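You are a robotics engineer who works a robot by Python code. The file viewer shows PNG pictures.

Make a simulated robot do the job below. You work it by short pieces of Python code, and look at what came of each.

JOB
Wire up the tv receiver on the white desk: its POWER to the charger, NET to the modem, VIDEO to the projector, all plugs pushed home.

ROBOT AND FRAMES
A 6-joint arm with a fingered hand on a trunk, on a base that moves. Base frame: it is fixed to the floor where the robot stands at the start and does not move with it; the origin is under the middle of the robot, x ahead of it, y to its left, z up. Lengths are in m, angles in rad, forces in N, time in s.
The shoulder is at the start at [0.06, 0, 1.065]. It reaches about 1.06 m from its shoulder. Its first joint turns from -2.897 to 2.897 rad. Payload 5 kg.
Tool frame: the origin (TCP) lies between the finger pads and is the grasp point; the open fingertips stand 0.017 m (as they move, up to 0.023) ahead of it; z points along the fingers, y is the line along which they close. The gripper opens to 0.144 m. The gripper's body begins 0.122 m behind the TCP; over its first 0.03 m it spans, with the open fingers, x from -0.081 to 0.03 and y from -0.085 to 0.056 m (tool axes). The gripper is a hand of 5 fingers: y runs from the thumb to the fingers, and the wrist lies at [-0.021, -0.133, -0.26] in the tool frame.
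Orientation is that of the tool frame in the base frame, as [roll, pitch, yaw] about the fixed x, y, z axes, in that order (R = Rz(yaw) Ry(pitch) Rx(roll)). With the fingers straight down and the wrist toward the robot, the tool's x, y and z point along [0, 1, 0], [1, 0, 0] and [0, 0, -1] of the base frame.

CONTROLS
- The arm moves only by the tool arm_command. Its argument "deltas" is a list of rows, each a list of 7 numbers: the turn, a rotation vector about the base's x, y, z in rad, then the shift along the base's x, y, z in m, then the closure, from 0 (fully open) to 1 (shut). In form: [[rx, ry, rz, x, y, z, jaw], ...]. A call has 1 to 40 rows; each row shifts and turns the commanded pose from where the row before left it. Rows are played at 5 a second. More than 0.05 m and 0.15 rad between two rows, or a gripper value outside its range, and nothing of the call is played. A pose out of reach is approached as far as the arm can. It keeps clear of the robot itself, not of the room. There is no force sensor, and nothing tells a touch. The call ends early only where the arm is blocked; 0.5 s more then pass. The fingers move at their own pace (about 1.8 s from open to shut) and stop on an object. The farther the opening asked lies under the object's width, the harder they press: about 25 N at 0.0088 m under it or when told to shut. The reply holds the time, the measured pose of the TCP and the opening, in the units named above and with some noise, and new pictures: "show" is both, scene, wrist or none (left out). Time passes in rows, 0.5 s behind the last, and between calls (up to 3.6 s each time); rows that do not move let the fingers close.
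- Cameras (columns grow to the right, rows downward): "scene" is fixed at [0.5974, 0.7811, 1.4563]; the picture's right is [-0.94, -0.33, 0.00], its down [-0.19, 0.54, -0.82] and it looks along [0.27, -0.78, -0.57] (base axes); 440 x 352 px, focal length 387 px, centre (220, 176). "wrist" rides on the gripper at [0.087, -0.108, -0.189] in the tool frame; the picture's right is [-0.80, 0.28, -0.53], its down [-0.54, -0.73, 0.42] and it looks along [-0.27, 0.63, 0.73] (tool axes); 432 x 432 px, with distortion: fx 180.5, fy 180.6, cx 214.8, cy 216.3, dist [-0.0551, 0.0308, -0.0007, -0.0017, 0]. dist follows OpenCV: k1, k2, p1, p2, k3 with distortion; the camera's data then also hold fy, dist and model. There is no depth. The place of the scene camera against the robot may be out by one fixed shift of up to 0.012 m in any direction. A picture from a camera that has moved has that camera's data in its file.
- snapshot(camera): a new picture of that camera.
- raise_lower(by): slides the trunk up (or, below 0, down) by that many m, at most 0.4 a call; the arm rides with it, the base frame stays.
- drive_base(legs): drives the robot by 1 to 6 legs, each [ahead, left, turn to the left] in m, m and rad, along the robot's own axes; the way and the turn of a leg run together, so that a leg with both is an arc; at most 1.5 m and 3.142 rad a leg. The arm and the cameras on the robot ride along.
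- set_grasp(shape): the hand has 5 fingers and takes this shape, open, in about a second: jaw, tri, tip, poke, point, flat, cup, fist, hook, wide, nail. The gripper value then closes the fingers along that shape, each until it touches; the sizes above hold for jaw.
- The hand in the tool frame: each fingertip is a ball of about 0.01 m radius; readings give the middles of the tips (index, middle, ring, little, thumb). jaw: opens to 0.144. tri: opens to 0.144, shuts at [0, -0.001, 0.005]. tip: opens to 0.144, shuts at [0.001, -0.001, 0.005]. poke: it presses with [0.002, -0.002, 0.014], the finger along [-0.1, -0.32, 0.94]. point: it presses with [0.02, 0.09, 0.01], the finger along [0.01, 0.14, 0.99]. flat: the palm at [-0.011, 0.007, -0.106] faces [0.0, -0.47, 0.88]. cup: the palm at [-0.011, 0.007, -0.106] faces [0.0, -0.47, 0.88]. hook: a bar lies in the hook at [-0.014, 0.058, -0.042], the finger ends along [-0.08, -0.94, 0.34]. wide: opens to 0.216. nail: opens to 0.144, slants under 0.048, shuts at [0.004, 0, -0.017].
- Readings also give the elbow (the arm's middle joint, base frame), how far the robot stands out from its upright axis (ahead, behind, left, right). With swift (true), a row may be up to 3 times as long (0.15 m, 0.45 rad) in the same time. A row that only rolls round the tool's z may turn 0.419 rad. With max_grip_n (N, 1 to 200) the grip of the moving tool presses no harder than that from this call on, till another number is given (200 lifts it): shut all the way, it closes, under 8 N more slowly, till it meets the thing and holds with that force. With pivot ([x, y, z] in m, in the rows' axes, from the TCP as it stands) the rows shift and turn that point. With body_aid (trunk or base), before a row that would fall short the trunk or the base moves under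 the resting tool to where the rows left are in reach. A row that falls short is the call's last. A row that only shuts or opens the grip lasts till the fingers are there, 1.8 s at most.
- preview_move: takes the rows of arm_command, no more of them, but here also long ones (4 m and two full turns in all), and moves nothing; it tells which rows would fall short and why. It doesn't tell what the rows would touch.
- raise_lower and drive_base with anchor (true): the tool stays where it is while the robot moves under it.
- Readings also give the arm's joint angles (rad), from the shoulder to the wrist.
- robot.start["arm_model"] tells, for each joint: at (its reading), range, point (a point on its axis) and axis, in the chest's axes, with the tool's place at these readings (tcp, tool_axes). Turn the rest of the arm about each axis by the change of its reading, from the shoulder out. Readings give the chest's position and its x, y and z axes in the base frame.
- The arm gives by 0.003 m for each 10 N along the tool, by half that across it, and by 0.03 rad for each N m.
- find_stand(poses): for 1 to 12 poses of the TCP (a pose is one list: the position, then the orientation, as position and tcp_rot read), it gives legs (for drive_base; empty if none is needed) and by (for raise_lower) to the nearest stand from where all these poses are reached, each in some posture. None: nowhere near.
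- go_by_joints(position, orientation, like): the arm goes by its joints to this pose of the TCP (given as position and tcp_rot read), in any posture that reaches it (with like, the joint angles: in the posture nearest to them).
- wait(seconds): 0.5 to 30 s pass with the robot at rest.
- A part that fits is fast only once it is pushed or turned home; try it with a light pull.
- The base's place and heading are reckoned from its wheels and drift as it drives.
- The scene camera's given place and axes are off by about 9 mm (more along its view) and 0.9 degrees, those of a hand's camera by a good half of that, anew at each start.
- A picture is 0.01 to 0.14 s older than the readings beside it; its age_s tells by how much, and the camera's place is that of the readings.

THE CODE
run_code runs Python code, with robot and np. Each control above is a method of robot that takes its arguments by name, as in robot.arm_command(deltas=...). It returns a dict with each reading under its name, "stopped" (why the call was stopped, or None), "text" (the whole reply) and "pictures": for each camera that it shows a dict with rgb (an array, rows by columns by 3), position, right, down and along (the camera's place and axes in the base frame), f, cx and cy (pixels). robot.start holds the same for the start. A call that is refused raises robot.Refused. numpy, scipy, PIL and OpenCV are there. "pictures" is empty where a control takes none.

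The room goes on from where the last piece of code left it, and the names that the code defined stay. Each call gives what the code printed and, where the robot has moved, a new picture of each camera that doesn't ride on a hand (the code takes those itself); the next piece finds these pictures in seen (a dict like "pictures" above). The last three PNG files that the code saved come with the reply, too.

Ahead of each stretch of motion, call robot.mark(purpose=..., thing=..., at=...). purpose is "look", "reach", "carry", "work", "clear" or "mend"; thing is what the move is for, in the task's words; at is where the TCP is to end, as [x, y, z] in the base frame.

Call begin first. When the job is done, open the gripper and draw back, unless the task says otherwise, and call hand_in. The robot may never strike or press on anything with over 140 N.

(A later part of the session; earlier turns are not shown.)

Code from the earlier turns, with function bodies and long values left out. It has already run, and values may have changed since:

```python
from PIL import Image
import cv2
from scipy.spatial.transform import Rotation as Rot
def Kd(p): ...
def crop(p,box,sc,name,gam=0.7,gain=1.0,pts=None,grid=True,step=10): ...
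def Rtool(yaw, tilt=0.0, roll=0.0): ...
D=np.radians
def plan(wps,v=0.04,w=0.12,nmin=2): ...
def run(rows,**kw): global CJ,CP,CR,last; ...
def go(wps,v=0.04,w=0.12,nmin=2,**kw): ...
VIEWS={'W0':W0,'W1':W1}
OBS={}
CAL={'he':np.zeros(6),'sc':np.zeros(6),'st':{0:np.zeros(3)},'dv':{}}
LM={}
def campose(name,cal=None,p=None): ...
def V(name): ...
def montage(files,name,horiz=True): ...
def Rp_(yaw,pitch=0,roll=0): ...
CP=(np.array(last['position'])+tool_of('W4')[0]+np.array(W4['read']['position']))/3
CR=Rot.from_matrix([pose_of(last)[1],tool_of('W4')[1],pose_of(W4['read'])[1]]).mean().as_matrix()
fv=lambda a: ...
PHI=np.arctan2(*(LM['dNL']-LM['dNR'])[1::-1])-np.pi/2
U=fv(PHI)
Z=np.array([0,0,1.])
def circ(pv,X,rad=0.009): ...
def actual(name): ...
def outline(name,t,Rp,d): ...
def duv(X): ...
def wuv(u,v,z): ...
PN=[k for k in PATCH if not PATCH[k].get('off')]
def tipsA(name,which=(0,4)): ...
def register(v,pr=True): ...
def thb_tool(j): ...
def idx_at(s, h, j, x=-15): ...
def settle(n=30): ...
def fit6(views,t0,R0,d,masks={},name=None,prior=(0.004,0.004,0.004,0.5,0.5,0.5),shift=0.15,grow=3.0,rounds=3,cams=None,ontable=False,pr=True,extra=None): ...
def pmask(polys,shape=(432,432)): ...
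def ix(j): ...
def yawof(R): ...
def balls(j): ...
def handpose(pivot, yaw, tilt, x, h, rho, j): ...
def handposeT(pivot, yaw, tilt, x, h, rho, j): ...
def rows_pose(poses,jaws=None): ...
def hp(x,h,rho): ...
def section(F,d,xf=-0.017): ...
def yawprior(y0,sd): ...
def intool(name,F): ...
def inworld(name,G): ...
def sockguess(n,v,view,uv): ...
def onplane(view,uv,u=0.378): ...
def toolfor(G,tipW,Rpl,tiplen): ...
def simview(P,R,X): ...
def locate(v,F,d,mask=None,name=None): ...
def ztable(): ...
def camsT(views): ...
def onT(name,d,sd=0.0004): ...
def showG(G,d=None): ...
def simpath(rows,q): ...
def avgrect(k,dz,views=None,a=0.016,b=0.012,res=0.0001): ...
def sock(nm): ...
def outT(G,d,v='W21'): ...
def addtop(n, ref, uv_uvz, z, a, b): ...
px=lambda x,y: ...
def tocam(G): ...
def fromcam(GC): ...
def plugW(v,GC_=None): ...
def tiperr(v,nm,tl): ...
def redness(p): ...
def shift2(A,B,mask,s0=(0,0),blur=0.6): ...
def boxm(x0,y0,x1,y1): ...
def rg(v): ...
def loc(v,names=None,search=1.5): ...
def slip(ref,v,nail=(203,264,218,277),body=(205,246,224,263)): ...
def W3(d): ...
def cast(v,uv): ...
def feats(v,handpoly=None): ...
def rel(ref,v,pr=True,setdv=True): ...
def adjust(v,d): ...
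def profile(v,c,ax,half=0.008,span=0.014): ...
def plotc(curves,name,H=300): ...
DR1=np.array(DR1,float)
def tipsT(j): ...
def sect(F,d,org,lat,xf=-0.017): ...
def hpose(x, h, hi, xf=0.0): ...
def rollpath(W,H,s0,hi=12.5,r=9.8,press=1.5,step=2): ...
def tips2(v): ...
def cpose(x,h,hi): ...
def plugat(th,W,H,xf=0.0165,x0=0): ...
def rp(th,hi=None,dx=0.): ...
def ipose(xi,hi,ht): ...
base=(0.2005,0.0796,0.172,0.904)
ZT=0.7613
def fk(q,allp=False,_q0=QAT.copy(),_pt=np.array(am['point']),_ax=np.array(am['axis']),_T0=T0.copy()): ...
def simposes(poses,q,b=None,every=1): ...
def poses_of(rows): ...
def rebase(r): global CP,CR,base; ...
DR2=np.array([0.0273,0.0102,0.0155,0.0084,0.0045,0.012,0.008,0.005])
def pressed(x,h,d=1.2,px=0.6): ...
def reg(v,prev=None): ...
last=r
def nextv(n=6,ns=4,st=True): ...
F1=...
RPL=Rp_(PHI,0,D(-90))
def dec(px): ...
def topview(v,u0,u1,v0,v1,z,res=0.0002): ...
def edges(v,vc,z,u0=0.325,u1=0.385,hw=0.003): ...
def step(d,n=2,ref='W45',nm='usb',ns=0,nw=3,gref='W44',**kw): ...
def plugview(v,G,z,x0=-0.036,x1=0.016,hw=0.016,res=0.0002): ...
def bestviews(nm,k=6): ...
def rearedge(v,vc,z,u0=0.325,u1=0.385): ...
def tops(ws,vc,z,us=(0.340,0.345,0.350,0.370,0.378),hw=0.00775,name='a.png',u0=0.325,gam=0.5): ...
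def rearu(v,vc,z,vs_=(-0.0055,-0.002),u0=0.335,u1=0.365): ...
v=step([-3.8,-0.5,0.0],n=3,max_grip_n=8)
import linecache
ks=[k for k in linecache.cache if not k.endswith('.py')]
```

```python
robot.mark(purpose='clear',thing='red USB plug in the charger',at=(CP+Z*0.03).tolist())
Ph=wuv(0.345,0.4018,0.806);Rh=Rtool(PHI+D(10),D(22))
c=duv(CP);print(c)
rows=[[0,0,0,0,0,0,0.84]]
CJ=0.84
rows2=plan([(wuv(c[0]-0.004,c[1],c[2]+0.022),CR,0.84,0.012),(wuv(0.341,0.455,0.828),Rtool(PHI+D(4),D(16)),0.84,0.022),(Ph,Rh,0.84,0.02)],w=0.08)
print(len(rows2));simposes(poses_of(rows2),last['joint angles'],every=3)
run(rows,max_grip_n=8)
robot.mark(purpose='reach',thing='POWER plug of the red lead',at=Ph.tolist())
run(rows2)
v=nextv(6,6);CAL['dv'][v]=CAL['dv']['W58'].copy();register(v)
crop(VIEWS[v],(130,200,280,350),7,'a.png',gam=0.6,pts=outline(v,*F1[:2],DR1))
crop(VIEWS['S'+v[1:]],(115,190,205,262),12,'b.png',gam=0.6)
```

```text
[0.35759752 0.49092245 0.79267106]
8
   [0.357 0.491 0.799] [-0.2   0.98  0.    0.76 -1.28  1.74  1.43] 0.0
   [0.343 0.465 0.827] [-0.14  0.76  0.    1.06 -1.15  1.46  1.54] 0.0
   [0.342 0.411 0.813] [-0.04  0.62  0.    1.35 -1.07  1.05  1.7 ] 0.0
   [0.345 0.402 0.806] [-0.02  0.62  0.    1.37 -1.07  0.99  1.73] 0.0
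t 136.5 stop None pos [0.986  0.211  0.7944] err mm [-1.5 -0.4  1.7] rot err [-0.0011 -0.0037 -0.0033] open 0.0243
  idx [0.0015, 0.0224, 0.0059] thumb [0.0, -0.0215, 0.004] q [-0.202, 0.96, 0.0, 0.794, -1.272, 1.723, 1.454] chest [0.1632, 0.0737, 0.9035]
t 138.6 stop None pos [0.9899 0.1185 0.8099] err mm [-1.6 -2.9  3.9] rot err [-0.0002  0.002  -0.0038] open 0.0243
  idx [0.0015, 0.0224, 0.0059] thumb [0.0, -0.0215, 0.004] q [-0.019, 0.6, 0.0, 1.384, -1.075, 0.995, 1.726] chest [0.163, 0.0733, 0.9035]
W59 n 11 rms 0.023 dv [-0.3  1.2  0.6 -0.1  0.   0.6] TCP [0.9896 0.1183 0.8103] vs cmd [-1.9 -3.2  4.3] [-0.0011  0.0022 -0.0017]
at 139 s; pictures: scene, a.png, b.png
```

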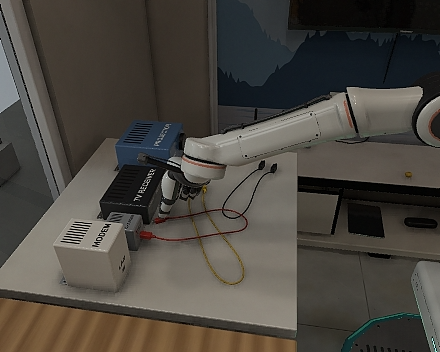

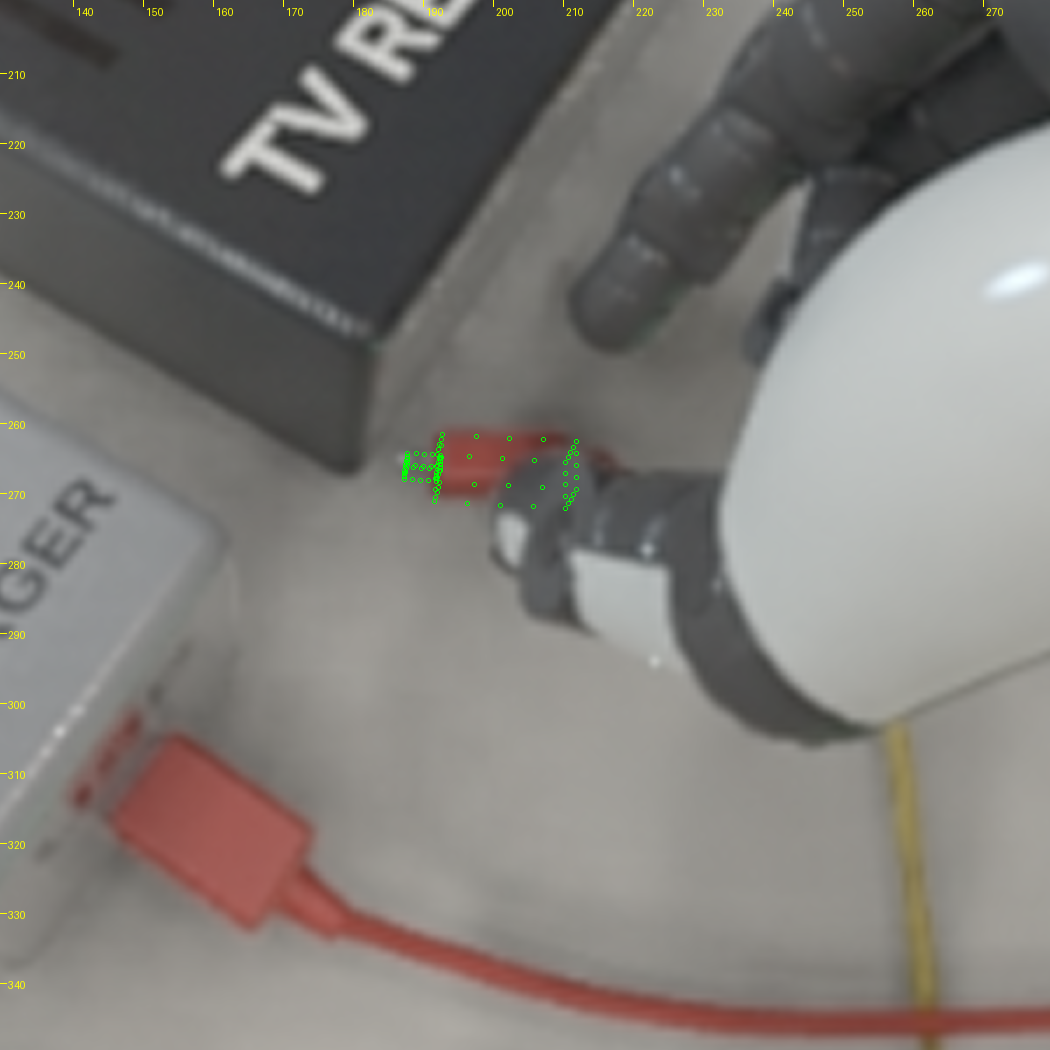

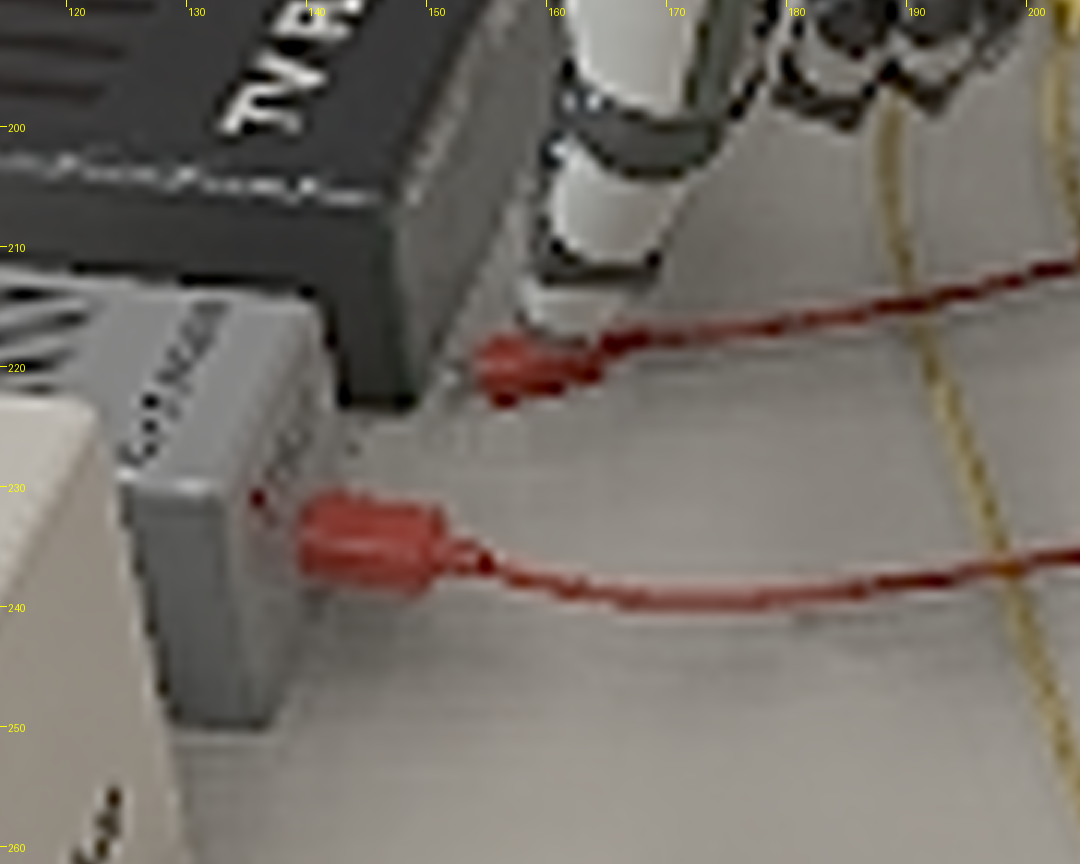

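```python
d=DR2.copy();d[3]=0.0002
t,R,c=fit6(['W59','S59'],sock('usb')-0.001*U,RPL,d,shift=0.1,prior=(0.003,0.003,0.003,0.1,0.1,0.1),name='f.png',grow=2.0)
print('front-socket',(duv(t)-duv(sock('usb')))*1000)
I=topview('W59',0.335,0.395,0.4859-0.018,0.4859+0.018,0.799)[0];I=np.clip(I/255,0,1)**0.6*255
I=cv2.resize(I.astype(np.float32),None,fx=3,fy=3,interpolation=cv2.INTER_CUBIC)
for u in (0.3507,0.378): I[::4,int((u-0.335)/0.0002*3)]=[0,255,0]
for vv in [-0.00775,0,0.00775]: I[int((0.018-vv)/0.0002*3),::4]=[0,255,255]
Image.fromarray(np.clip(I,0,255).astype(np.uint8)).save('a.png');print(duv(campose('W59')[1]))
```

```text
front [1.0068 0.2099 0.7925] roll -98.2 pitch-up 1.7 yaw 7.8 shifts [[0.15, 0.28], [-0.07, -0.18]] cost 332.2 sd mm [0.06 0.12 0.09] deg [0.5 0.2 0.5]
front-socket [-1.74185902 -0.03970024 -1.67668942]
[0.33688498 0.50665805 1.01745795]
at 139 s; pictures: f.png, a.png
```

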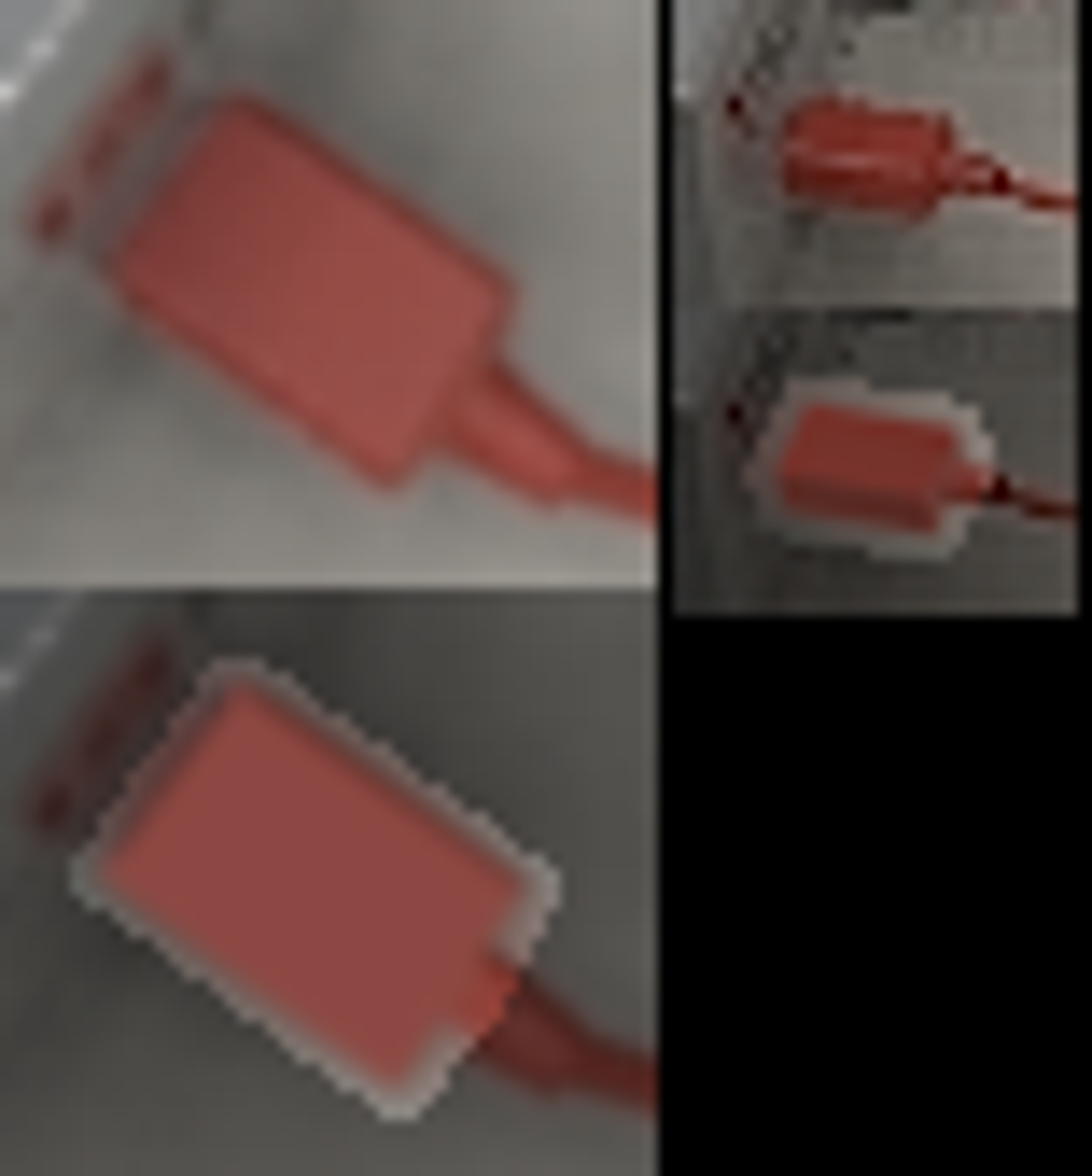

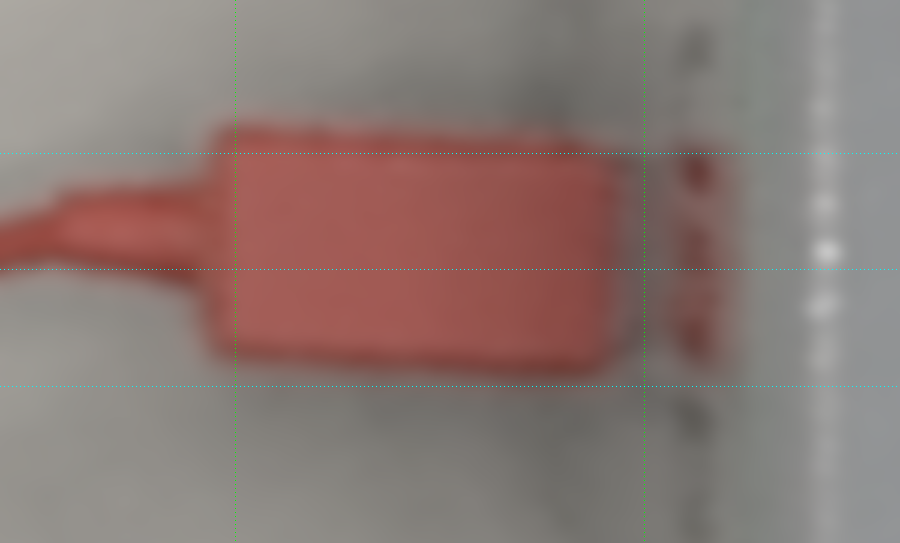

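```python
m59=pmask([[(199.5,290),(200,272),(202,267),(207,263.5),(213,264),(216,267),(240,267),(240,300)]])
mS59=pmask([[(157,205),(170,205),(170,214),(165,218),(160,218.5),(157,216)],[(135,205),(152.5,205),(150,226),(135,226)]],(352,440))
t,R,c=fit6(['W59','S59'],F1[0],F1[1],DR1,masks={'W59':m59,'S59':mS59},shift=0.1,prior=(0.003,0.003,0.003,0.01,0.01,0.2),name='f.png')
print(duv(t),duv(t)-duv(F1[0]));F59=(t,R)
print(len(PN),PN,[k for k in OBS if 'W59' in OBS[k]])
P,Ra=actual('W59');print('TCP',duv(P),'tips',[duv(x).round(4) for x in tipsA('W59',(0,1,2,3,4))])
crop(VIEWS['W59'],(0,0,432,432),2,'a.png',step=50)
```

```text
front [1.0111 0.1333 0.7699] roll -2.9 pitch-up 0.4 yaw 36.1 shifts [[-0.04, 0.01], [0.02, -0.05]] cost 151.7 sd mm [0.27 0.4  0.72] deg [0.6 0.4 0.7]
[0.36635721 0.40983578 0.76994047] [0.00071838 0.0001013  0.00090776]
22 ['lanT', 'usbT', 'powT', 'netT', 'vidT', 'pvidT', 'lanS', 'usbS', 'pvidS', 'recA', 'recB', 'recC', 'modT', 'modV', 'prjA', 'prjB', 'prjV', 'chgT', 'chgV', 'recA2', 'recB2', 'recC2'] ['recA', 'recB', 'recC', 'prjA', 'prjB', 'prjV', 'chgT', 'chgV', 'recA2', 'recB2', 'recC2']
TCP [0.34250302 0.39903037 0.81032923] tips [array([0.3499, 0.3776, 0.8054]), array([0.3056, 0.3981, 0.8674]), array([0.2797, 0.3982, 0.8701]), array([0.2615, 0.3968, 0.8727]), array([0.3403, 0.4205, 0.8066])]
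at 139 s; pictures: f.png, a.png
```

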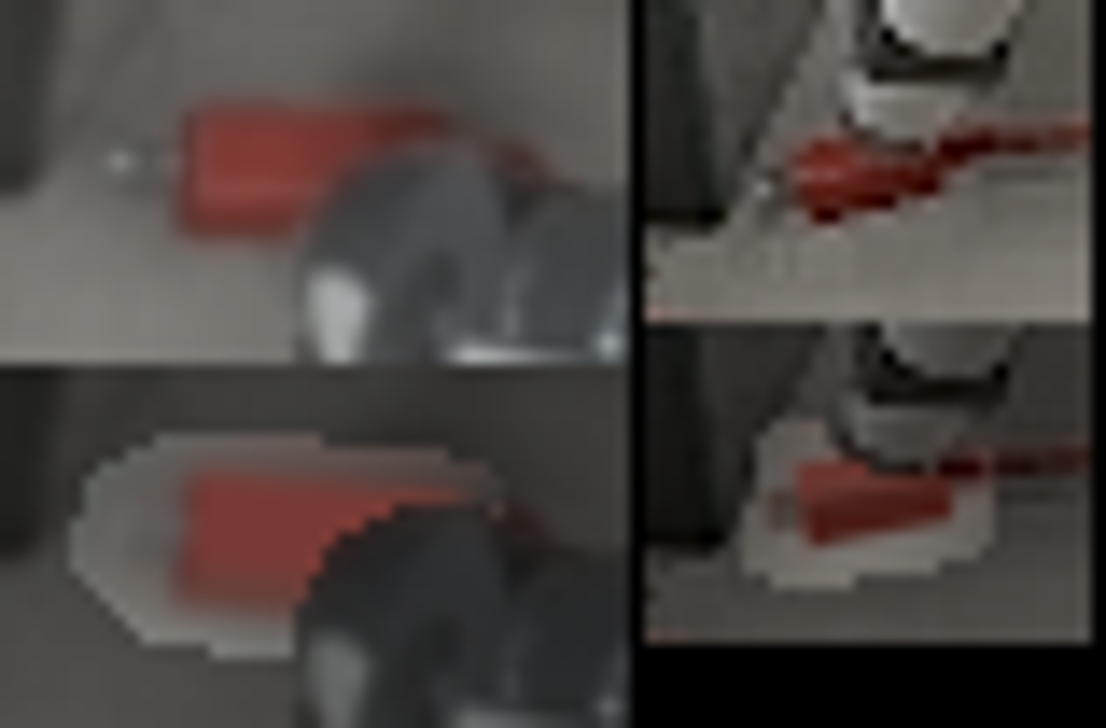

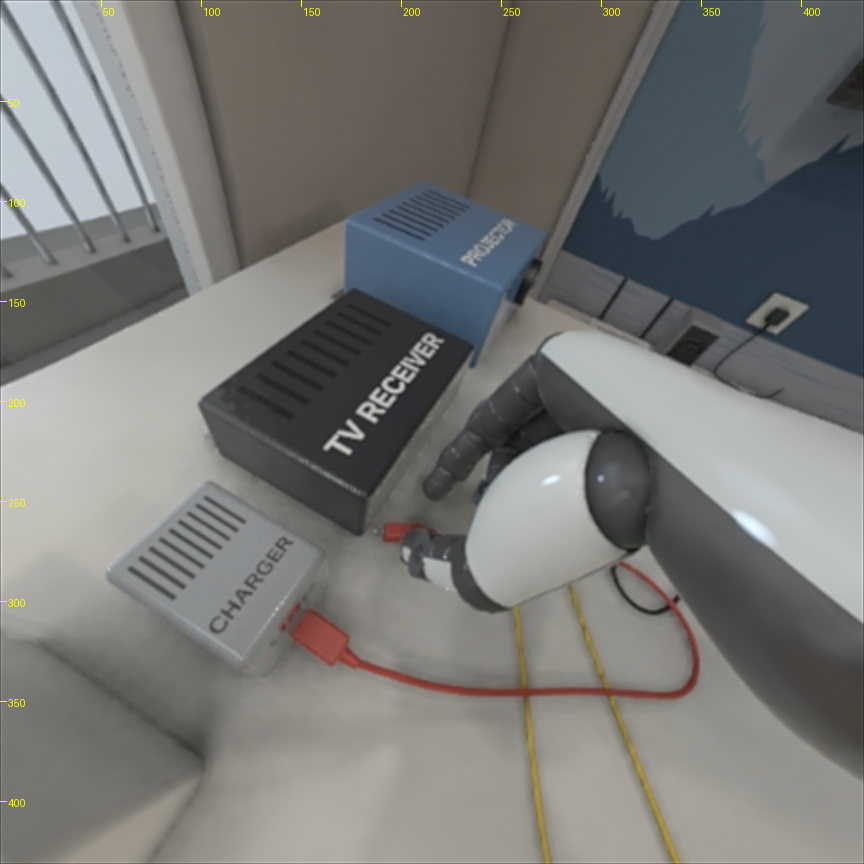

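```python
Pa,Ra=actual('W59');OFF=Pa-CP;ROFF=Ra@CR.T
MID=np.array([0.0006,-0.0003,0.0047])
y1=yawof(F59[1]);pin=F59[0]-0.017*fv(y1)
Rg=Rtool(PHI+D(14),D(20),D(-2))
def at_mid(p,z,R): return np.array([p[0],p[1],z])-R@MID-OFF,ROFF.T@R
P1,R1_=at_mid(pin,0.787,Rg);P2,_=at_mid(pin,0.7755,Rg)
robot.mark(purpose='reach',thing='POWER plug of the red lead',at=P2.tolist())
go([(P1,R1_,0.84,0.010),(P2,R1_,0.84,0.005)])
v=nextv(4,4);reg(v);print([((duv(x)-duv(np.array([*pin[:2],ZT])))*1000).round(1) for x in tipsA(v)])
crop(VIEWS[v],(175,225,245,295),12,'a.png',gam=0.6,pts=outline(v,*F59,DR1))
```

```text
t 140.0 stop None pos [0.9952 0.1247 0.7789] err mm [-2.1 -0.7  3.5] rot err [ 0.002  -0.0009 -0.0036] open 0.0244
  idx [0.0015, 0.0224, 0.0059] thumb [0.0008, -0.0223, 0.0042] q [-0.024, 0.646, 0.0, 1.395, -1.115, 0.932, 1.742] chest [0.163, 0.0733, 0.9035]
W60 n 12 rms 0.095 TCP-cmd (u,v,z) [-2.1  -2.03  4.4 ] rot [ 1.8 -0.1 -3.5]
[array([  7. , -21. ,  14.2]), array([-4.9, 22.1, 14.1])]
at 140 s; pictures: scene, a.png
```

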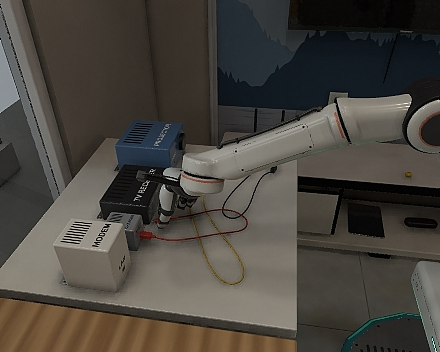

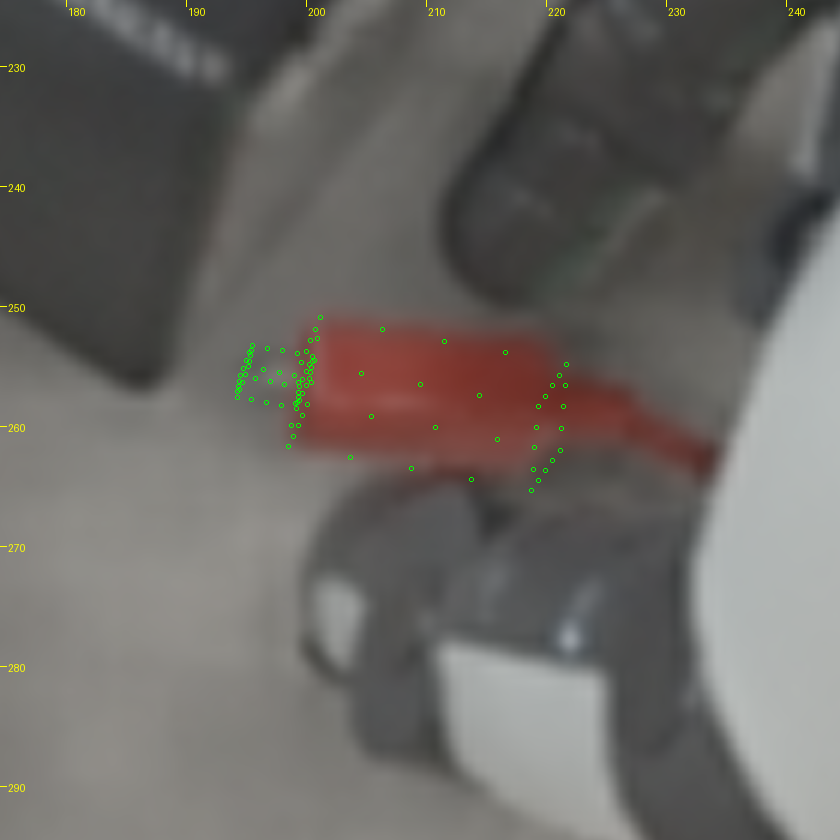

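```python
robot.mark(purpose='reach',thing='POWER plug of the red lead',at=(CP-Z*0.0018).tolist())
run([[0,0,0,*(-Z*0.0018),0.84],[0,0,0,0,0,0,1.0]],max_grip_n=5)
Pt=CP-0.028*fv(PHI+D(22))+Z*0.0005
robot.mark(purpose='carry',thing='POWER plug of the red lead (clear of the receiver)',at=Pt.tolist())
Rg=Rtool(PHI+D(14),D(14),D(-2))
go([(CP-0.012*fv(PHI+D(22))+Z*0.002,CR,1.0,0.008),(Pt,ROFF.T@Rtool(PHI+D(14),D(20),D(-2)),1.0,0.008)])
v=nextv(4,4);reg(v);print([((duv(x)-[0,0,ZT])*1000).round(1) for x in tipsA(v)])
crop(VIEWS[v],(175,225,245,295),12,'a.png',gam=0.6)
crop(VIEWS['S'+v[1:]],(140,190,200,245),14,'b.png',gam=0.6)
```

```text
t 141.5 stop None pos [0.9966 0.1244 0.7784] err mm [-0.7 -1.   4.8] rot err [ 0.0066  0.0002 -0.0039] open 0.01
  idx [0.002, 0.0106, 0.0048] thumb [0.0013, -0.0187, 0.004] q [-0.024, 0.646, 0.0, 1.395, -1.11, 0.929, 1.742] chest [0.1627, 0.0734, 0.9035]
t 142.9 stop None pos [0.9722 0.1084 0.7782] err mm [-1.6 -1.9  4.1] rot err [ 0.0024 -0.0018 -0.0036] open 0.0082
  idx [0.0022, 0.0117, 0.0058] thumb [0.0017, -0.0178, 0.0037] q [-0.007, 0.578, 0.0, 1.508, -1.134, 0.881, 1.794] chest [0.1629, 0.0733, 0.9035]
W61 n 14 rms 0.102 TCP-cmd (u,v,z) [-0.9  -1.48  4.99] rot [ 2.9 -3.3 -4. ]
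[array([331.3, 382.1,  13.5]), array([323.1, 410.5,  14.3])]
at 143 s; pictures: scene, a.png, b.png
```

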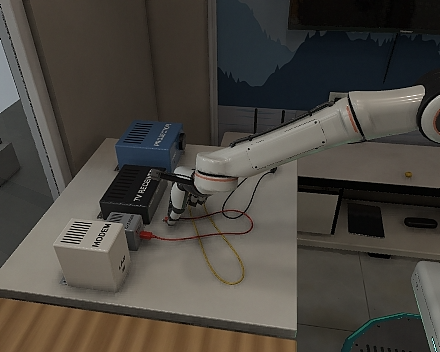

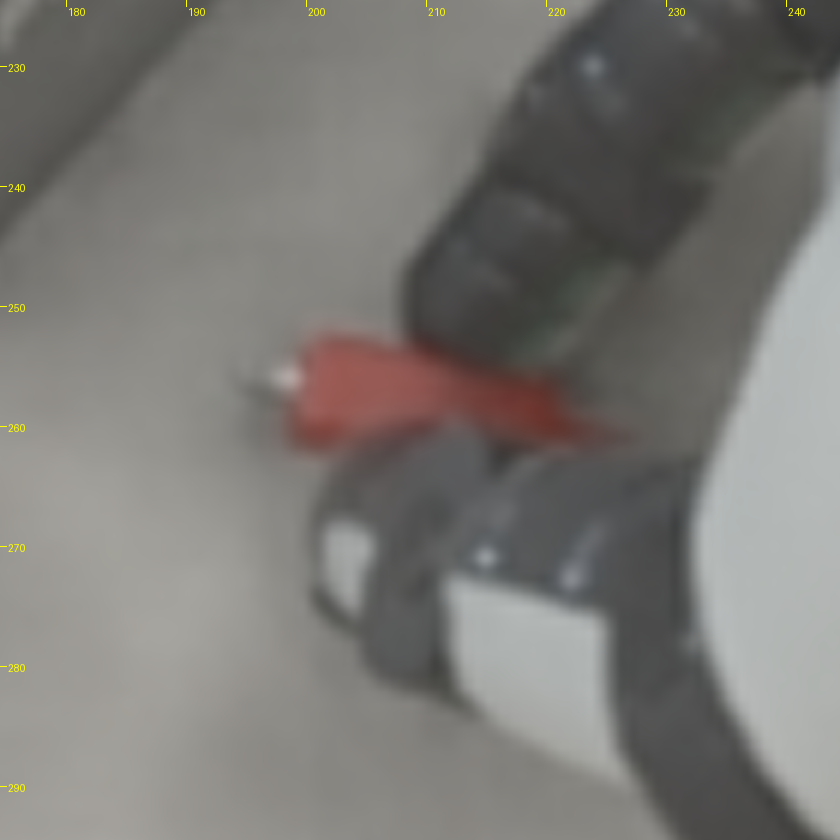

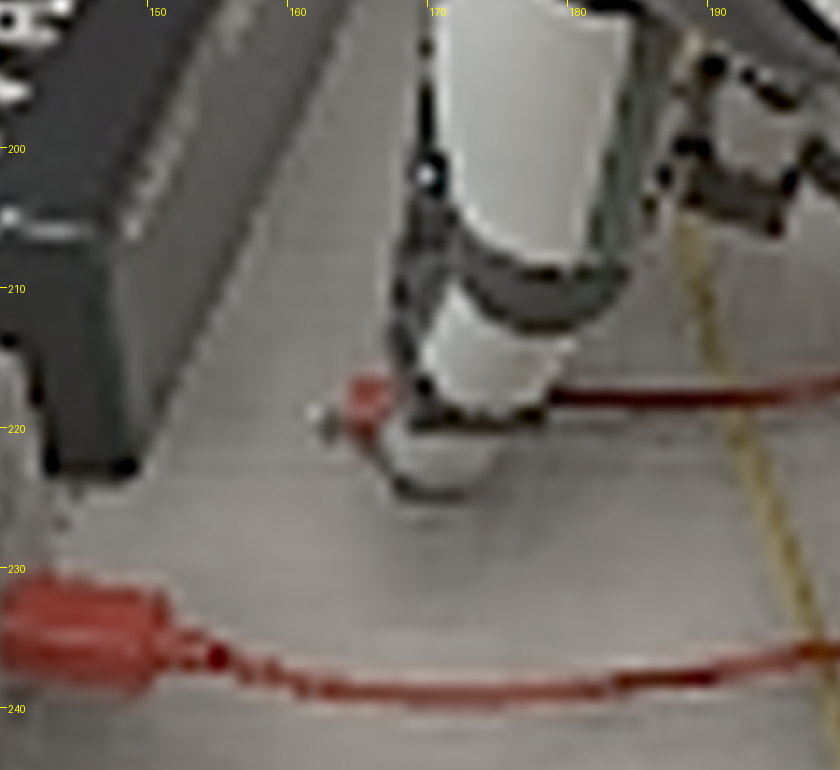

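```python
m61=pmask([[(199.5,290),(200,268),(203,262.5),(208,259.5),(213,258.5),(217,261),(240,261),(240,300)],[(207,235),(240,235),(240,254),(217,256),(211,255),(207,252)]])
mS61=pmask([[(167.5,205),(190,205),(190,230),(166,230),(166.5,221)]],(352,440))
P,Ra=actual('W61');t0=P+Ra@np.array([0.002,-0.003,0.0047])+0.016*fv(PHI+D(20));t0[2]=0.7699
t,R,c=fit6(['W61','S61'],t0,Rp_(PHI+D(20)),DR1,masks={'W61':m61,'S61':mS61},shift=0.1,prior=(0.003,0.003,0.002,0.05,0.05,0.2),name='f.png')
print(duv(t));F61=(t,R);showG(intool('W61',F61))
yaw=yawof(R);piv=t-0.0165*fv(yaw)+0.005*fv(yaw+np.pi/2);piv[2]=ZT
print(((tipsA('W61')-piv)@np.c_[fv(yaw),fv(yaw+np.pi/2),Z]*1000).round(1),sect(F61,DR1,piv,fv(yaw+np.pi/2)).tolist())
print('first try:');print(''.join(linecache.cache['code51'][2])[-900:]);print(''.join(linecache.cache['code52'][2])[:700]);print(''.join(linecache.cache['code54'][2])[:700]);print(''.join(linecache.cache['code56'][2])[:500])
```

```text
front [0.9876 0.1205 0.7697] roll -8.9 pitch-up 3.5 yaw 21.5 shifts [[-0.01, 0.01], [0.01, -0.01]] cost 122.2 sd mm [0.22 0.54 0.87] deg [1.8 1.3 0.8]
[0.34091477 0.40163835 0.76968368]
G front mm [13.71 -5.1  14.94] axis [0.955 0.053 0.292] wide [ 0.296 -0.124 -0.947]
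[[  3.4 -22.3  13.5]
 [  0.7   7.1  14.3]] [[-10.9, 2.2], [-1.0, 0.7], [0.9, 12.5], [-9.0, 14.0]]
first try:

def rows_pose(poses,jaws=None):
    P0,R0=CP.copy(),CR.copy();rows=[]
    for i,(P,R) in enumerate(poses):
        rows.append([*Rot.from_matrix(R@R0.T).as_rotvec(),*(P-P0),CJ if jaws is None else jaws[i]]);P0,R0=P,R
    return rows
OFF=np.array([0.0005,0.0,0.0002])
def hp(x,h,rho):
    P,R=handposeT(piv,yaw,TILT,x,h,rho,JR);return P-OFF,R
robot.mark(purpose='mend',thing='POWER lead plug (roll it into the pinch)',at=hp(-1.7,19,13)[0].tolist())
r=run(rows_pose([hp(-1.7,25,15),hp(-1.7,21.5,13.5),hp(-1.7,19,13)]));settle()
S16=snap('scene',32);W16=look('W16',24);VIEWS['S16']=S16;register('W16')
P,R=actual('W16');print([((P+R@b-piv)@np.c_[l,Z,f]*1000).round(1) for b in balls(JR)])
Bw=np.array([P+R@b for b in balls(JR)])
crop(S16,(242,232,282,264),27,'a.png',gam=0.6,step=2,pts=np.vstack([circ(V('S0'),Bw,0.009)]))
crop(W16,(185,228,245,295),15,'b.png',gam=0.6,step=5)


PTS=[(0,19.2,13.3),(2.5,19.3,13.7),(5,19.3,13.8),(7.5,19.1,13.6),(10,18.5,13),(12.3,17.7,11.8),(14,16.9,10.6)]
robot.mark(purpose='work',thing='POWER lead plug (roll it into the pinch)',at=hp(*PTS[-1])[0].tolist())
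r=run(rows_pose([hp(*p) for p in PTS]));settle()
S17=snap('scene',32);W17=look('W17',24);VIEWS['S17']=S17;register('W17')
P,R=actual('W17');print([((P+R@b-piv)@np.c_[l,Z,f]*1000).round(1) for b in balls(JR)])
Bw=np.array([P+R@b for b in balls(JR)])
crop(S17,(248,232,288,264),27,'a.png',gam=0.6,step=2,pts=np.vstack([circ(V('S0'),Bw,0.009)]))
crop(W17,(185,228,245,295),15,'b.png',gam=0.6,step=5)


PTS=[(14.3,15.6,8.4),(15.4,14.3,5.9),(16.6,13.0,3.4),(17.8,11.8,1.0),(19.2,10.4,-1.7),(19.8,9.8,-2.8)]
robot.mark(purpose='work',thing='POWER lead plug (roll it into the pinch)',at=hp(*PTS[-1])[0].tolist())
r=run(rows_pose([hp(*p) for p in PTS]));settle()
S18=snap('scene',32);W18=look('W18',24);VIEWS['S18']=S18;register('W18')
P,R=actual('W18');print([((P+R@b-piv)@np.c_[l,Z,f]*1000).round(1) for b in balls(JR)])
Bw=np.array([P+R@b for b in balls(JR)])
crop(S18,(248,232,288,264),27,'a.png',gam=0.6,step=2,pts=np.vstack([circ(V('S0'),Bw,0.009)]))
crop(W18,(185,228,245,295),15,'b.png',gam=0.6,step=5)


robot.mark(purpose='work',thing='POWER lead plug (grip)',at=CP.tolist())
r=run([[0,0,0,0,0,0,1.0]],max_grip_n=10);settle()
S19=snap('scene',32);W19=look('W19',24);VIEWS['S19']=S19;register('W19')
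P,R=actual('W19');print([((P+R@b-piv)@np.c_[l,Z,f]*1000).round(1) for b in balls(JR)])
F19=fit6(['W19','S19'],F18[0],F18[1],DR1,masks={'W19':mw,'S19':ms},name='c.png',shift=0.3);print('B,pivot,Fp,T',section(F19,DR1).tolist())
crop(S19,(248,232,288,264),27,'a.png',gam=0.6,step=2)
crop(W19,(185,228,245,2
at 143 s; pictures: f.png
```

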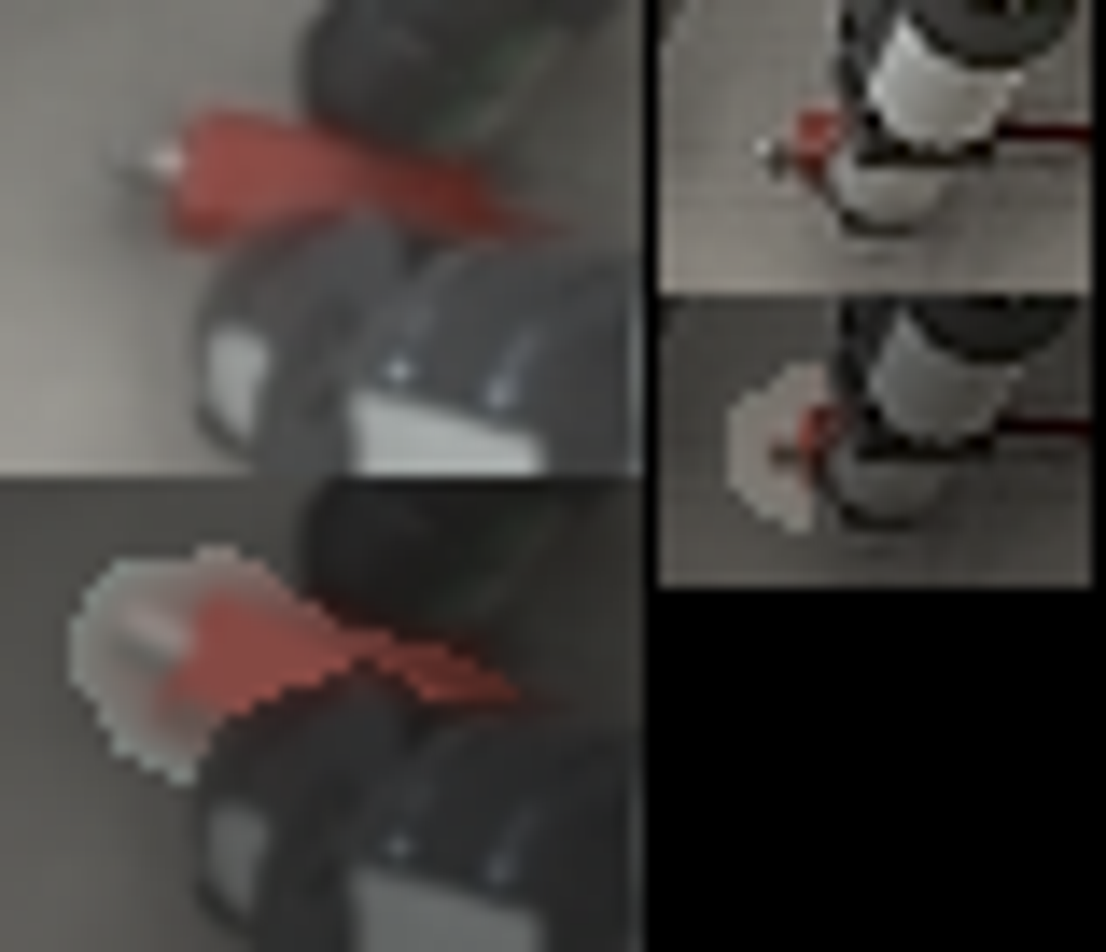

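```python
for w in ['W37','W38','W39','W40','W41','W42','W43','W44','W55','W56','W58','W61']:
    r=VIEWS[w]['read'];print(w,r['opening'],r['fingertips'][0],r['fingertips'][4])
fs=[]
for w,F in (('W60',F59),('W61',F61)):
    crop(VIEWS[w],(190,232,235,290),13,w+'.png',gam=0.6,pts=np.vstack([circ(V(w),tipsA(w),0.0096),outline(w,*F,DR1)]));fs.append(w+'.png')
montage(fs,'a.png')
crop(VIEWS['S60'],(145,205,180,232),17,'a1.png',gam=0.6,pts=np.vstack([circ(V('S60'),tipsA('W60'),0.0096),outline('S60',*F59,DR1)]))
crop(VIEWS['S61'],(152,205,187,232),17,'a2.png',gam=0.6,pts=np.vstack([circ(V('S61'),tipsA('W61'),0.0096),outline('S61',*F61,DR1)]))
montage(['a1.png','a2.png'],'b.png')
```

```text
W37 0.0144 [0.0013, 0.0161, 0.0052] [-0.0001, -0.0192, 0.0036]
W38 0.0177 [0.0013, 0.0161, 0.0052] [-0.0001, -0.0192, 0.0036]
W39 0.0144 [0.0009, 0.0171, 0.0063] [-0.0001, -0.0192, 0.0036]
W40 0.0156 [0.0009, 0.0171, 0.0063] [0.0001, -0.0179, 0.0037]
W41 0.015 [0.0004, 0.0146, 0.0046] [0.0005, -0.0177, 0.0041]
W42 0.0151 [0.0013, 0.0141, 0.0044] [-0.0004, -0.0142, 0.003]
W43 0.0134 [0.0008, 0.0146, 0.0042] [-0.0008, -0.0146, 0.0031]
W44 0.0111 [0.0015, 0.0138, 0.0052] [0.0, -0.0151, 0.0037]
W55 0.009 [0.0011, 0.016, 0.0059] [0.001, -0.0135, 0.0028]
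W56 0.0096 [0.0006, 0.0154, 0.0063] [0.0034, -0.0134, 0.0036]
W58 0.0081 [0.0027, 0.0157, 0.0059] [0.0018, -0.0126, 0.0031]
W61 0.0082 [0.0022, 0.0117, 0.0058] [0.0017, -0.0178, 0.0037]
at 143 s; pictures: a.png, b.png
```

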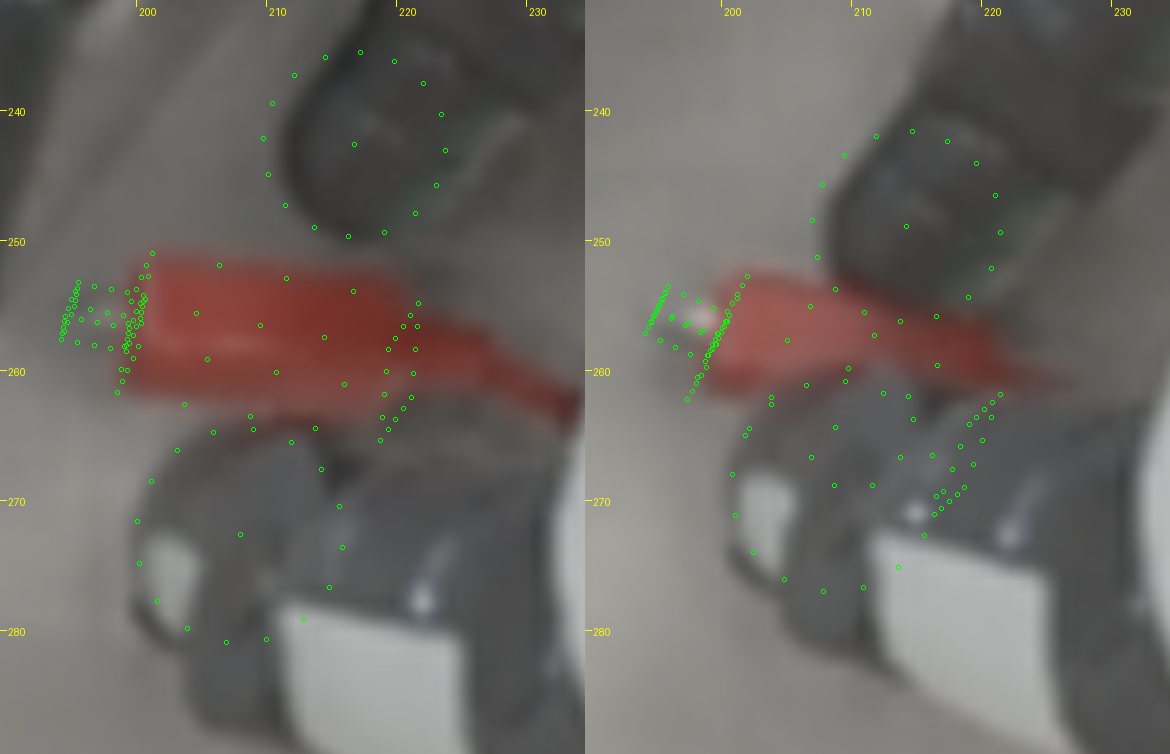

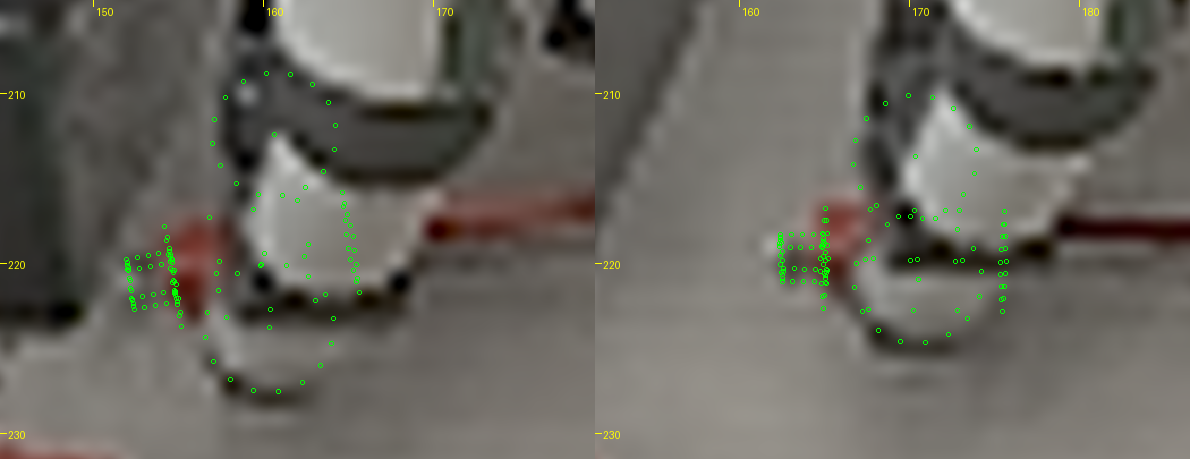

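```python
for y0 in (30,36):
    t0=F61[0].copy()
    t,R,c=fit6(['W61','S61'],t0,Rp_(D(y0)),DR1,masks={'W61':m61,'S61':mS61},shift=0.1,prior=(0.003,0.003,0.001,0.02,0.02,0.03),name='f.png')
    F61=(t,R);yaw=yawof(R);piv=t-0.0165*fv(yaw)+0.005*fv(yaw+np.pi/2);piv[2]=ZT
    print(duv(t),((tipsA('W61')-piv)@np.c_[fv(yaw),fv(yaw+np.pi/2),Z]*1000).round(1).tolist(),sect(F61,DR1,piv,fv(yaw+np.pi/2)).tolist())
crop(VIEWS['W61'],(190,240,235,275),20,'a.png',gam=0.6,pts=outline('W61',*F61,DR1))
```

```text
front [0.9871 0.1212 0.7701] roll -2.0 pitch-up 3.1 yaw 22.4 shifts [[-0.0, 0.02], [0.0, -0.03]] cost 147.1 sd mm [0.22 0.45 0.71] deg [1.  0.7 0.7]
[0.34055546 0.40236168 0.77014803] [[3.3, -22.9, 13.5], [1.1, 6.6, 14.3]] [[-10.2, 2.1], [-0.2, 1.8], [0.2, 13.7], [-9.8, 14.1]]
front [0.9869 0.1213 0.7703] roll -1.7 pitch-up 3.3 yaw 23.4 shifts [[-0.02, 0.01], [-0.0, -0.03]] cost 167.3 sd mm [0.23 0.44 0.68] deg [1.  0.9 0.7]
[0.34041248 0.40247634 0.7702802 ] [[3.2, -22.8, 13.5], [1.4, 6.7, 14.3]] [[-10.2, 2.2], [-0.2, 1.9], [0.2, 13.8], [-9.8, 14.1]]
at 143 s; pictures: f.png, a.png
```

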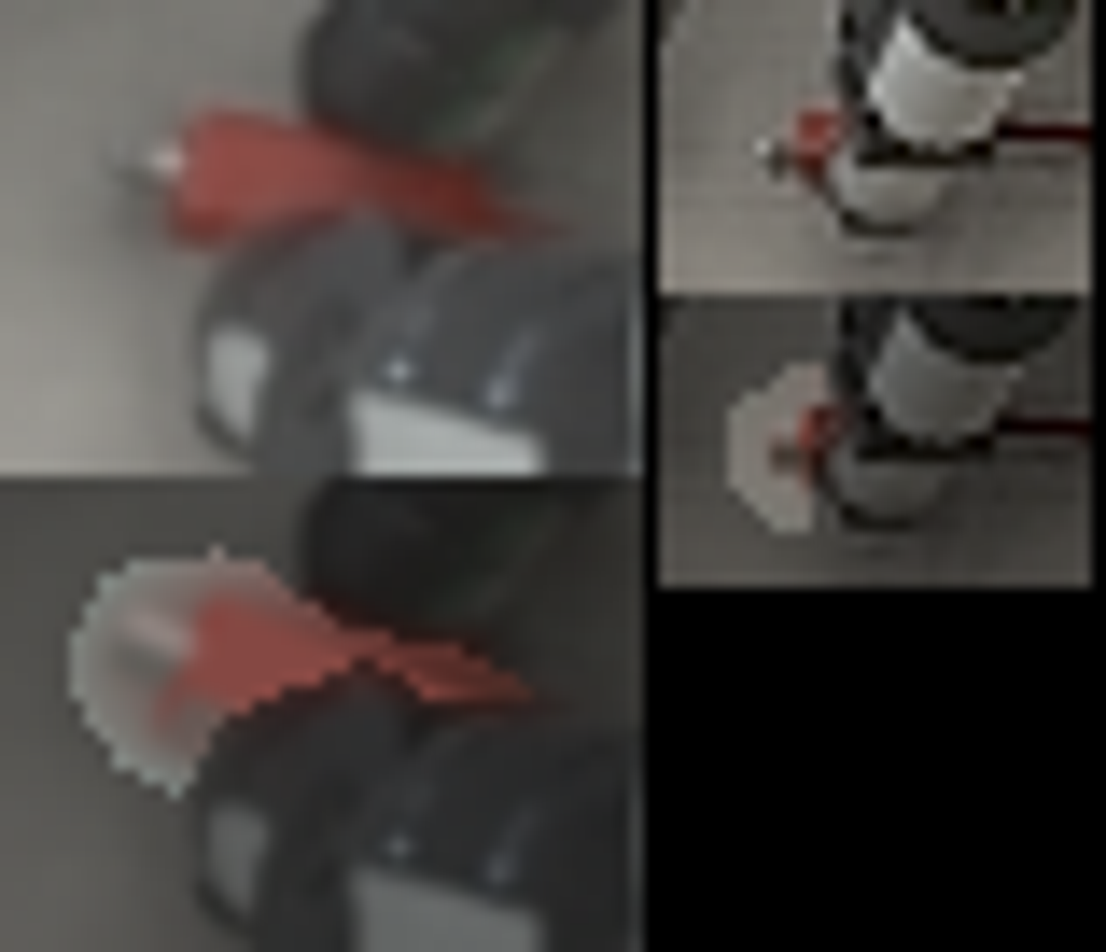

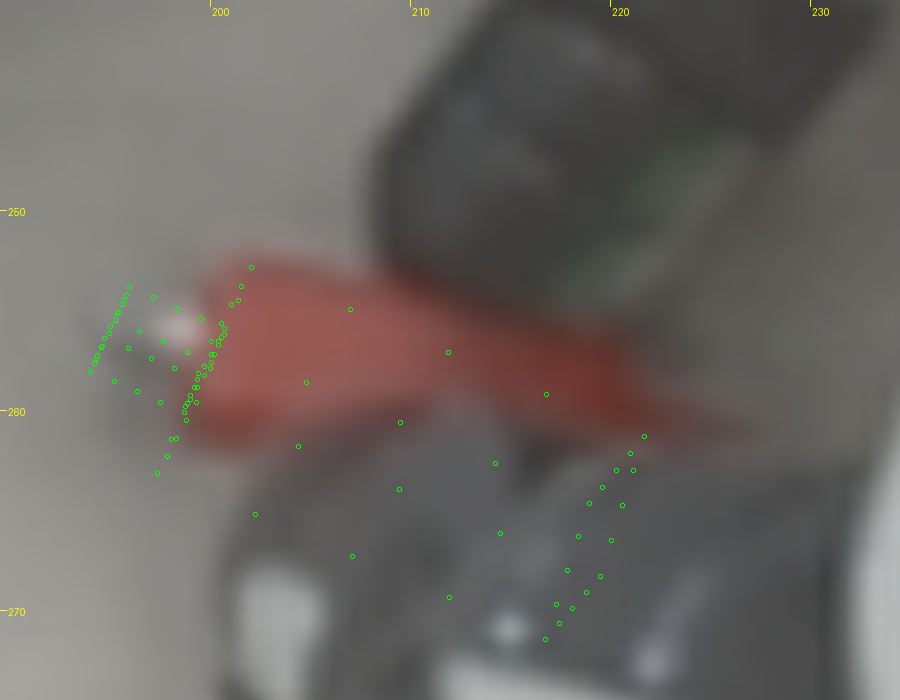

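```python
def ray(v,uv,z):
    p=VIEWS[v];R,t=campose(v);uv=np.atleast_2d(np.array(uv,float))
    if 'dist' in p:
        K,d=Kd(p);x=cv2.undistortPointsIter(uv.reshape(-1,1,2),K,d,None,None,(3,20,1e-8))[:,0]
    else: x=(uv-[p['cx'],p['cy']])/p['f']
    w=np.c_[x,np.ones(len(x))]@R.T;return t+w*((z-t[2])/w[:,2])[:,None]
def chroma(p):
    I=np.array(p['rgb'],float);return (I[...,0]-I[...,1])/(I.sum(2)/3+8)
def topedge(v,xs,y0,y1,fn=chroma):
    C=fn(VIEWS[v]);o=[]
    for x in xs:
        c=C[y0:y1,x];h=(c.max()+c[0])/2;i=np.argmax(c>h);o.append((x,y0+i-(c[i]-h)/(c[i]-c[i-1])))
    return np.array(o)
for w in ('W60','W61'):
    e=topedge(w,range(203,220,2),246,262);X=ray(w,e,0.7758);d=X[0]-X[-1];A=np.polyfit((X-X[0])@fv(D(30)),(X-X[0])@fv(D(120)),1)
    print(w,e[:,1].round(1),30+np.degrees(np.arctan(A[0])),duv(X[0]),duv(X[-1]))
```

```text
W60 [251.4 251.6 251.8 251.9 252.2 252.5 252.6 252.6 252.9] 41.86106720564056 [0.36614734 0.40452869 0.7758    ] [0.34790842 0.39343454 0.7758    ]
W61 [252.6 252.8 253.3 252.8 253.3 254.2 255.2 255.7 256.1] 32.90145096069091 [0.34047646 0.39628292 0.7758    ] [0.32089613 0.38794608 0.7758    ]
at 143 s; pictures: none, as the robot has not moved
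```

```python
Pa,Ra=actual('W61');OFF=Pa-CP;ROFF=Ra@CR.T
tp=tipsA('W61');mid=tp.mean(0)
print('front ahead of pinch',(F61[0]-mid)@fv(D(33)))
dR=Rot.from_rotvec(Z*D(-7)).as_matrix();mid2=mid-0.008*fv(D(30))
P1=mid2+dR@(Pa-mid)-OFF
robot.mark(purpose='carry',thing='POWER plug of the red lead (clear of the receiver)',at=P1.tolist())
go([(P1,dR@CR,1.0)],v=0.005,nmin=3)
ZT0=ZT;ZT=0.7618;TILT=D(8);yaw=D(26)
piv=mid2+fv(yaw)*((F61[0]-mid)@fv(D(33))-0.017)+0.005*fv(yaw+np.pi/2);piv[2]=ZT
TI,TT=tipsT(0.92)
robot.mark(purpose='work',thing='POWER plug of the red lead (roll it flat)',at=cpose(0,27,17.5)[0].tolist())
run([[0,0,0,0,0,0.0006,0.92]])
tl=[D(18),D(14),D(11),D(9),D(8)];ps=[]
for (x,h,hi),a in zip([(11.1,18,16.5),(10.3,24,19.5),(6.5,28,20),(2,28.3,19),(0,27,17.5)],tl):
    TILT=a;ps.append(cpose(x,h,hi))
run(rows_pose(ps))
v=nextv(5,5);reg(v);print(tips2(v))
crop(VIEWS[v],(180,230,245,295),14,'a.png',gam=0.6,pts=outline(v,*plugat(0,0.010,0.012,xf=0.017),DR1))
crop(VIEWS['S'+v[1:]],(150,195,200,240),16,'b.png',gam=0.6,pts=outline('S'+v[1:],*plugat(0,0.010,0.012,xf=0.017),DR1))
```

```text
front ahead of pinch 0.014537605783238112
t 143.9 stop None pos [0.9656 0.1055 0.7775] err mm [-0.7 -1.1  3.4] rot err [ 0.0017 -0.0096  0.0005] open 0.0087
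  idx [0.0018, 0.013, 0.0064] thumb [0.0017, -0.0178, 0.0037] q [-0.031, 0.59, 0.0, 1.489, -1.173, 1.002, 1.864] chest [0.1628, 0.0733, 0.9035]
t 144.4 stop None pos [0.9653 0.105  0.7773] err mm [-1.  -1.6  2.6] rot err [ 0.0037 -0.0068 -0.0015] open 0.0095
  idx [0.0023, 0.013, 0.0057] thumb [0.0017, -0.0178, 0.0037] q [-0.03, 0.59, 0.0, 1.487, -1.171, 1.004, 1.861] chest [0.1627, 0.0732, 0.9035]
Traceback (most recent call last):
  File "code167", line 16, in <module>
    run(rows_pose(ps))
    ~~~^^^^^^^^^^^^^^^
  File "code10", line 34, in run
    r=robot.arm_command(deltas=rows,**kw)
Refused: row 1 steps farther than a row can; nothing moved
at 145 s; pictures: scene
```

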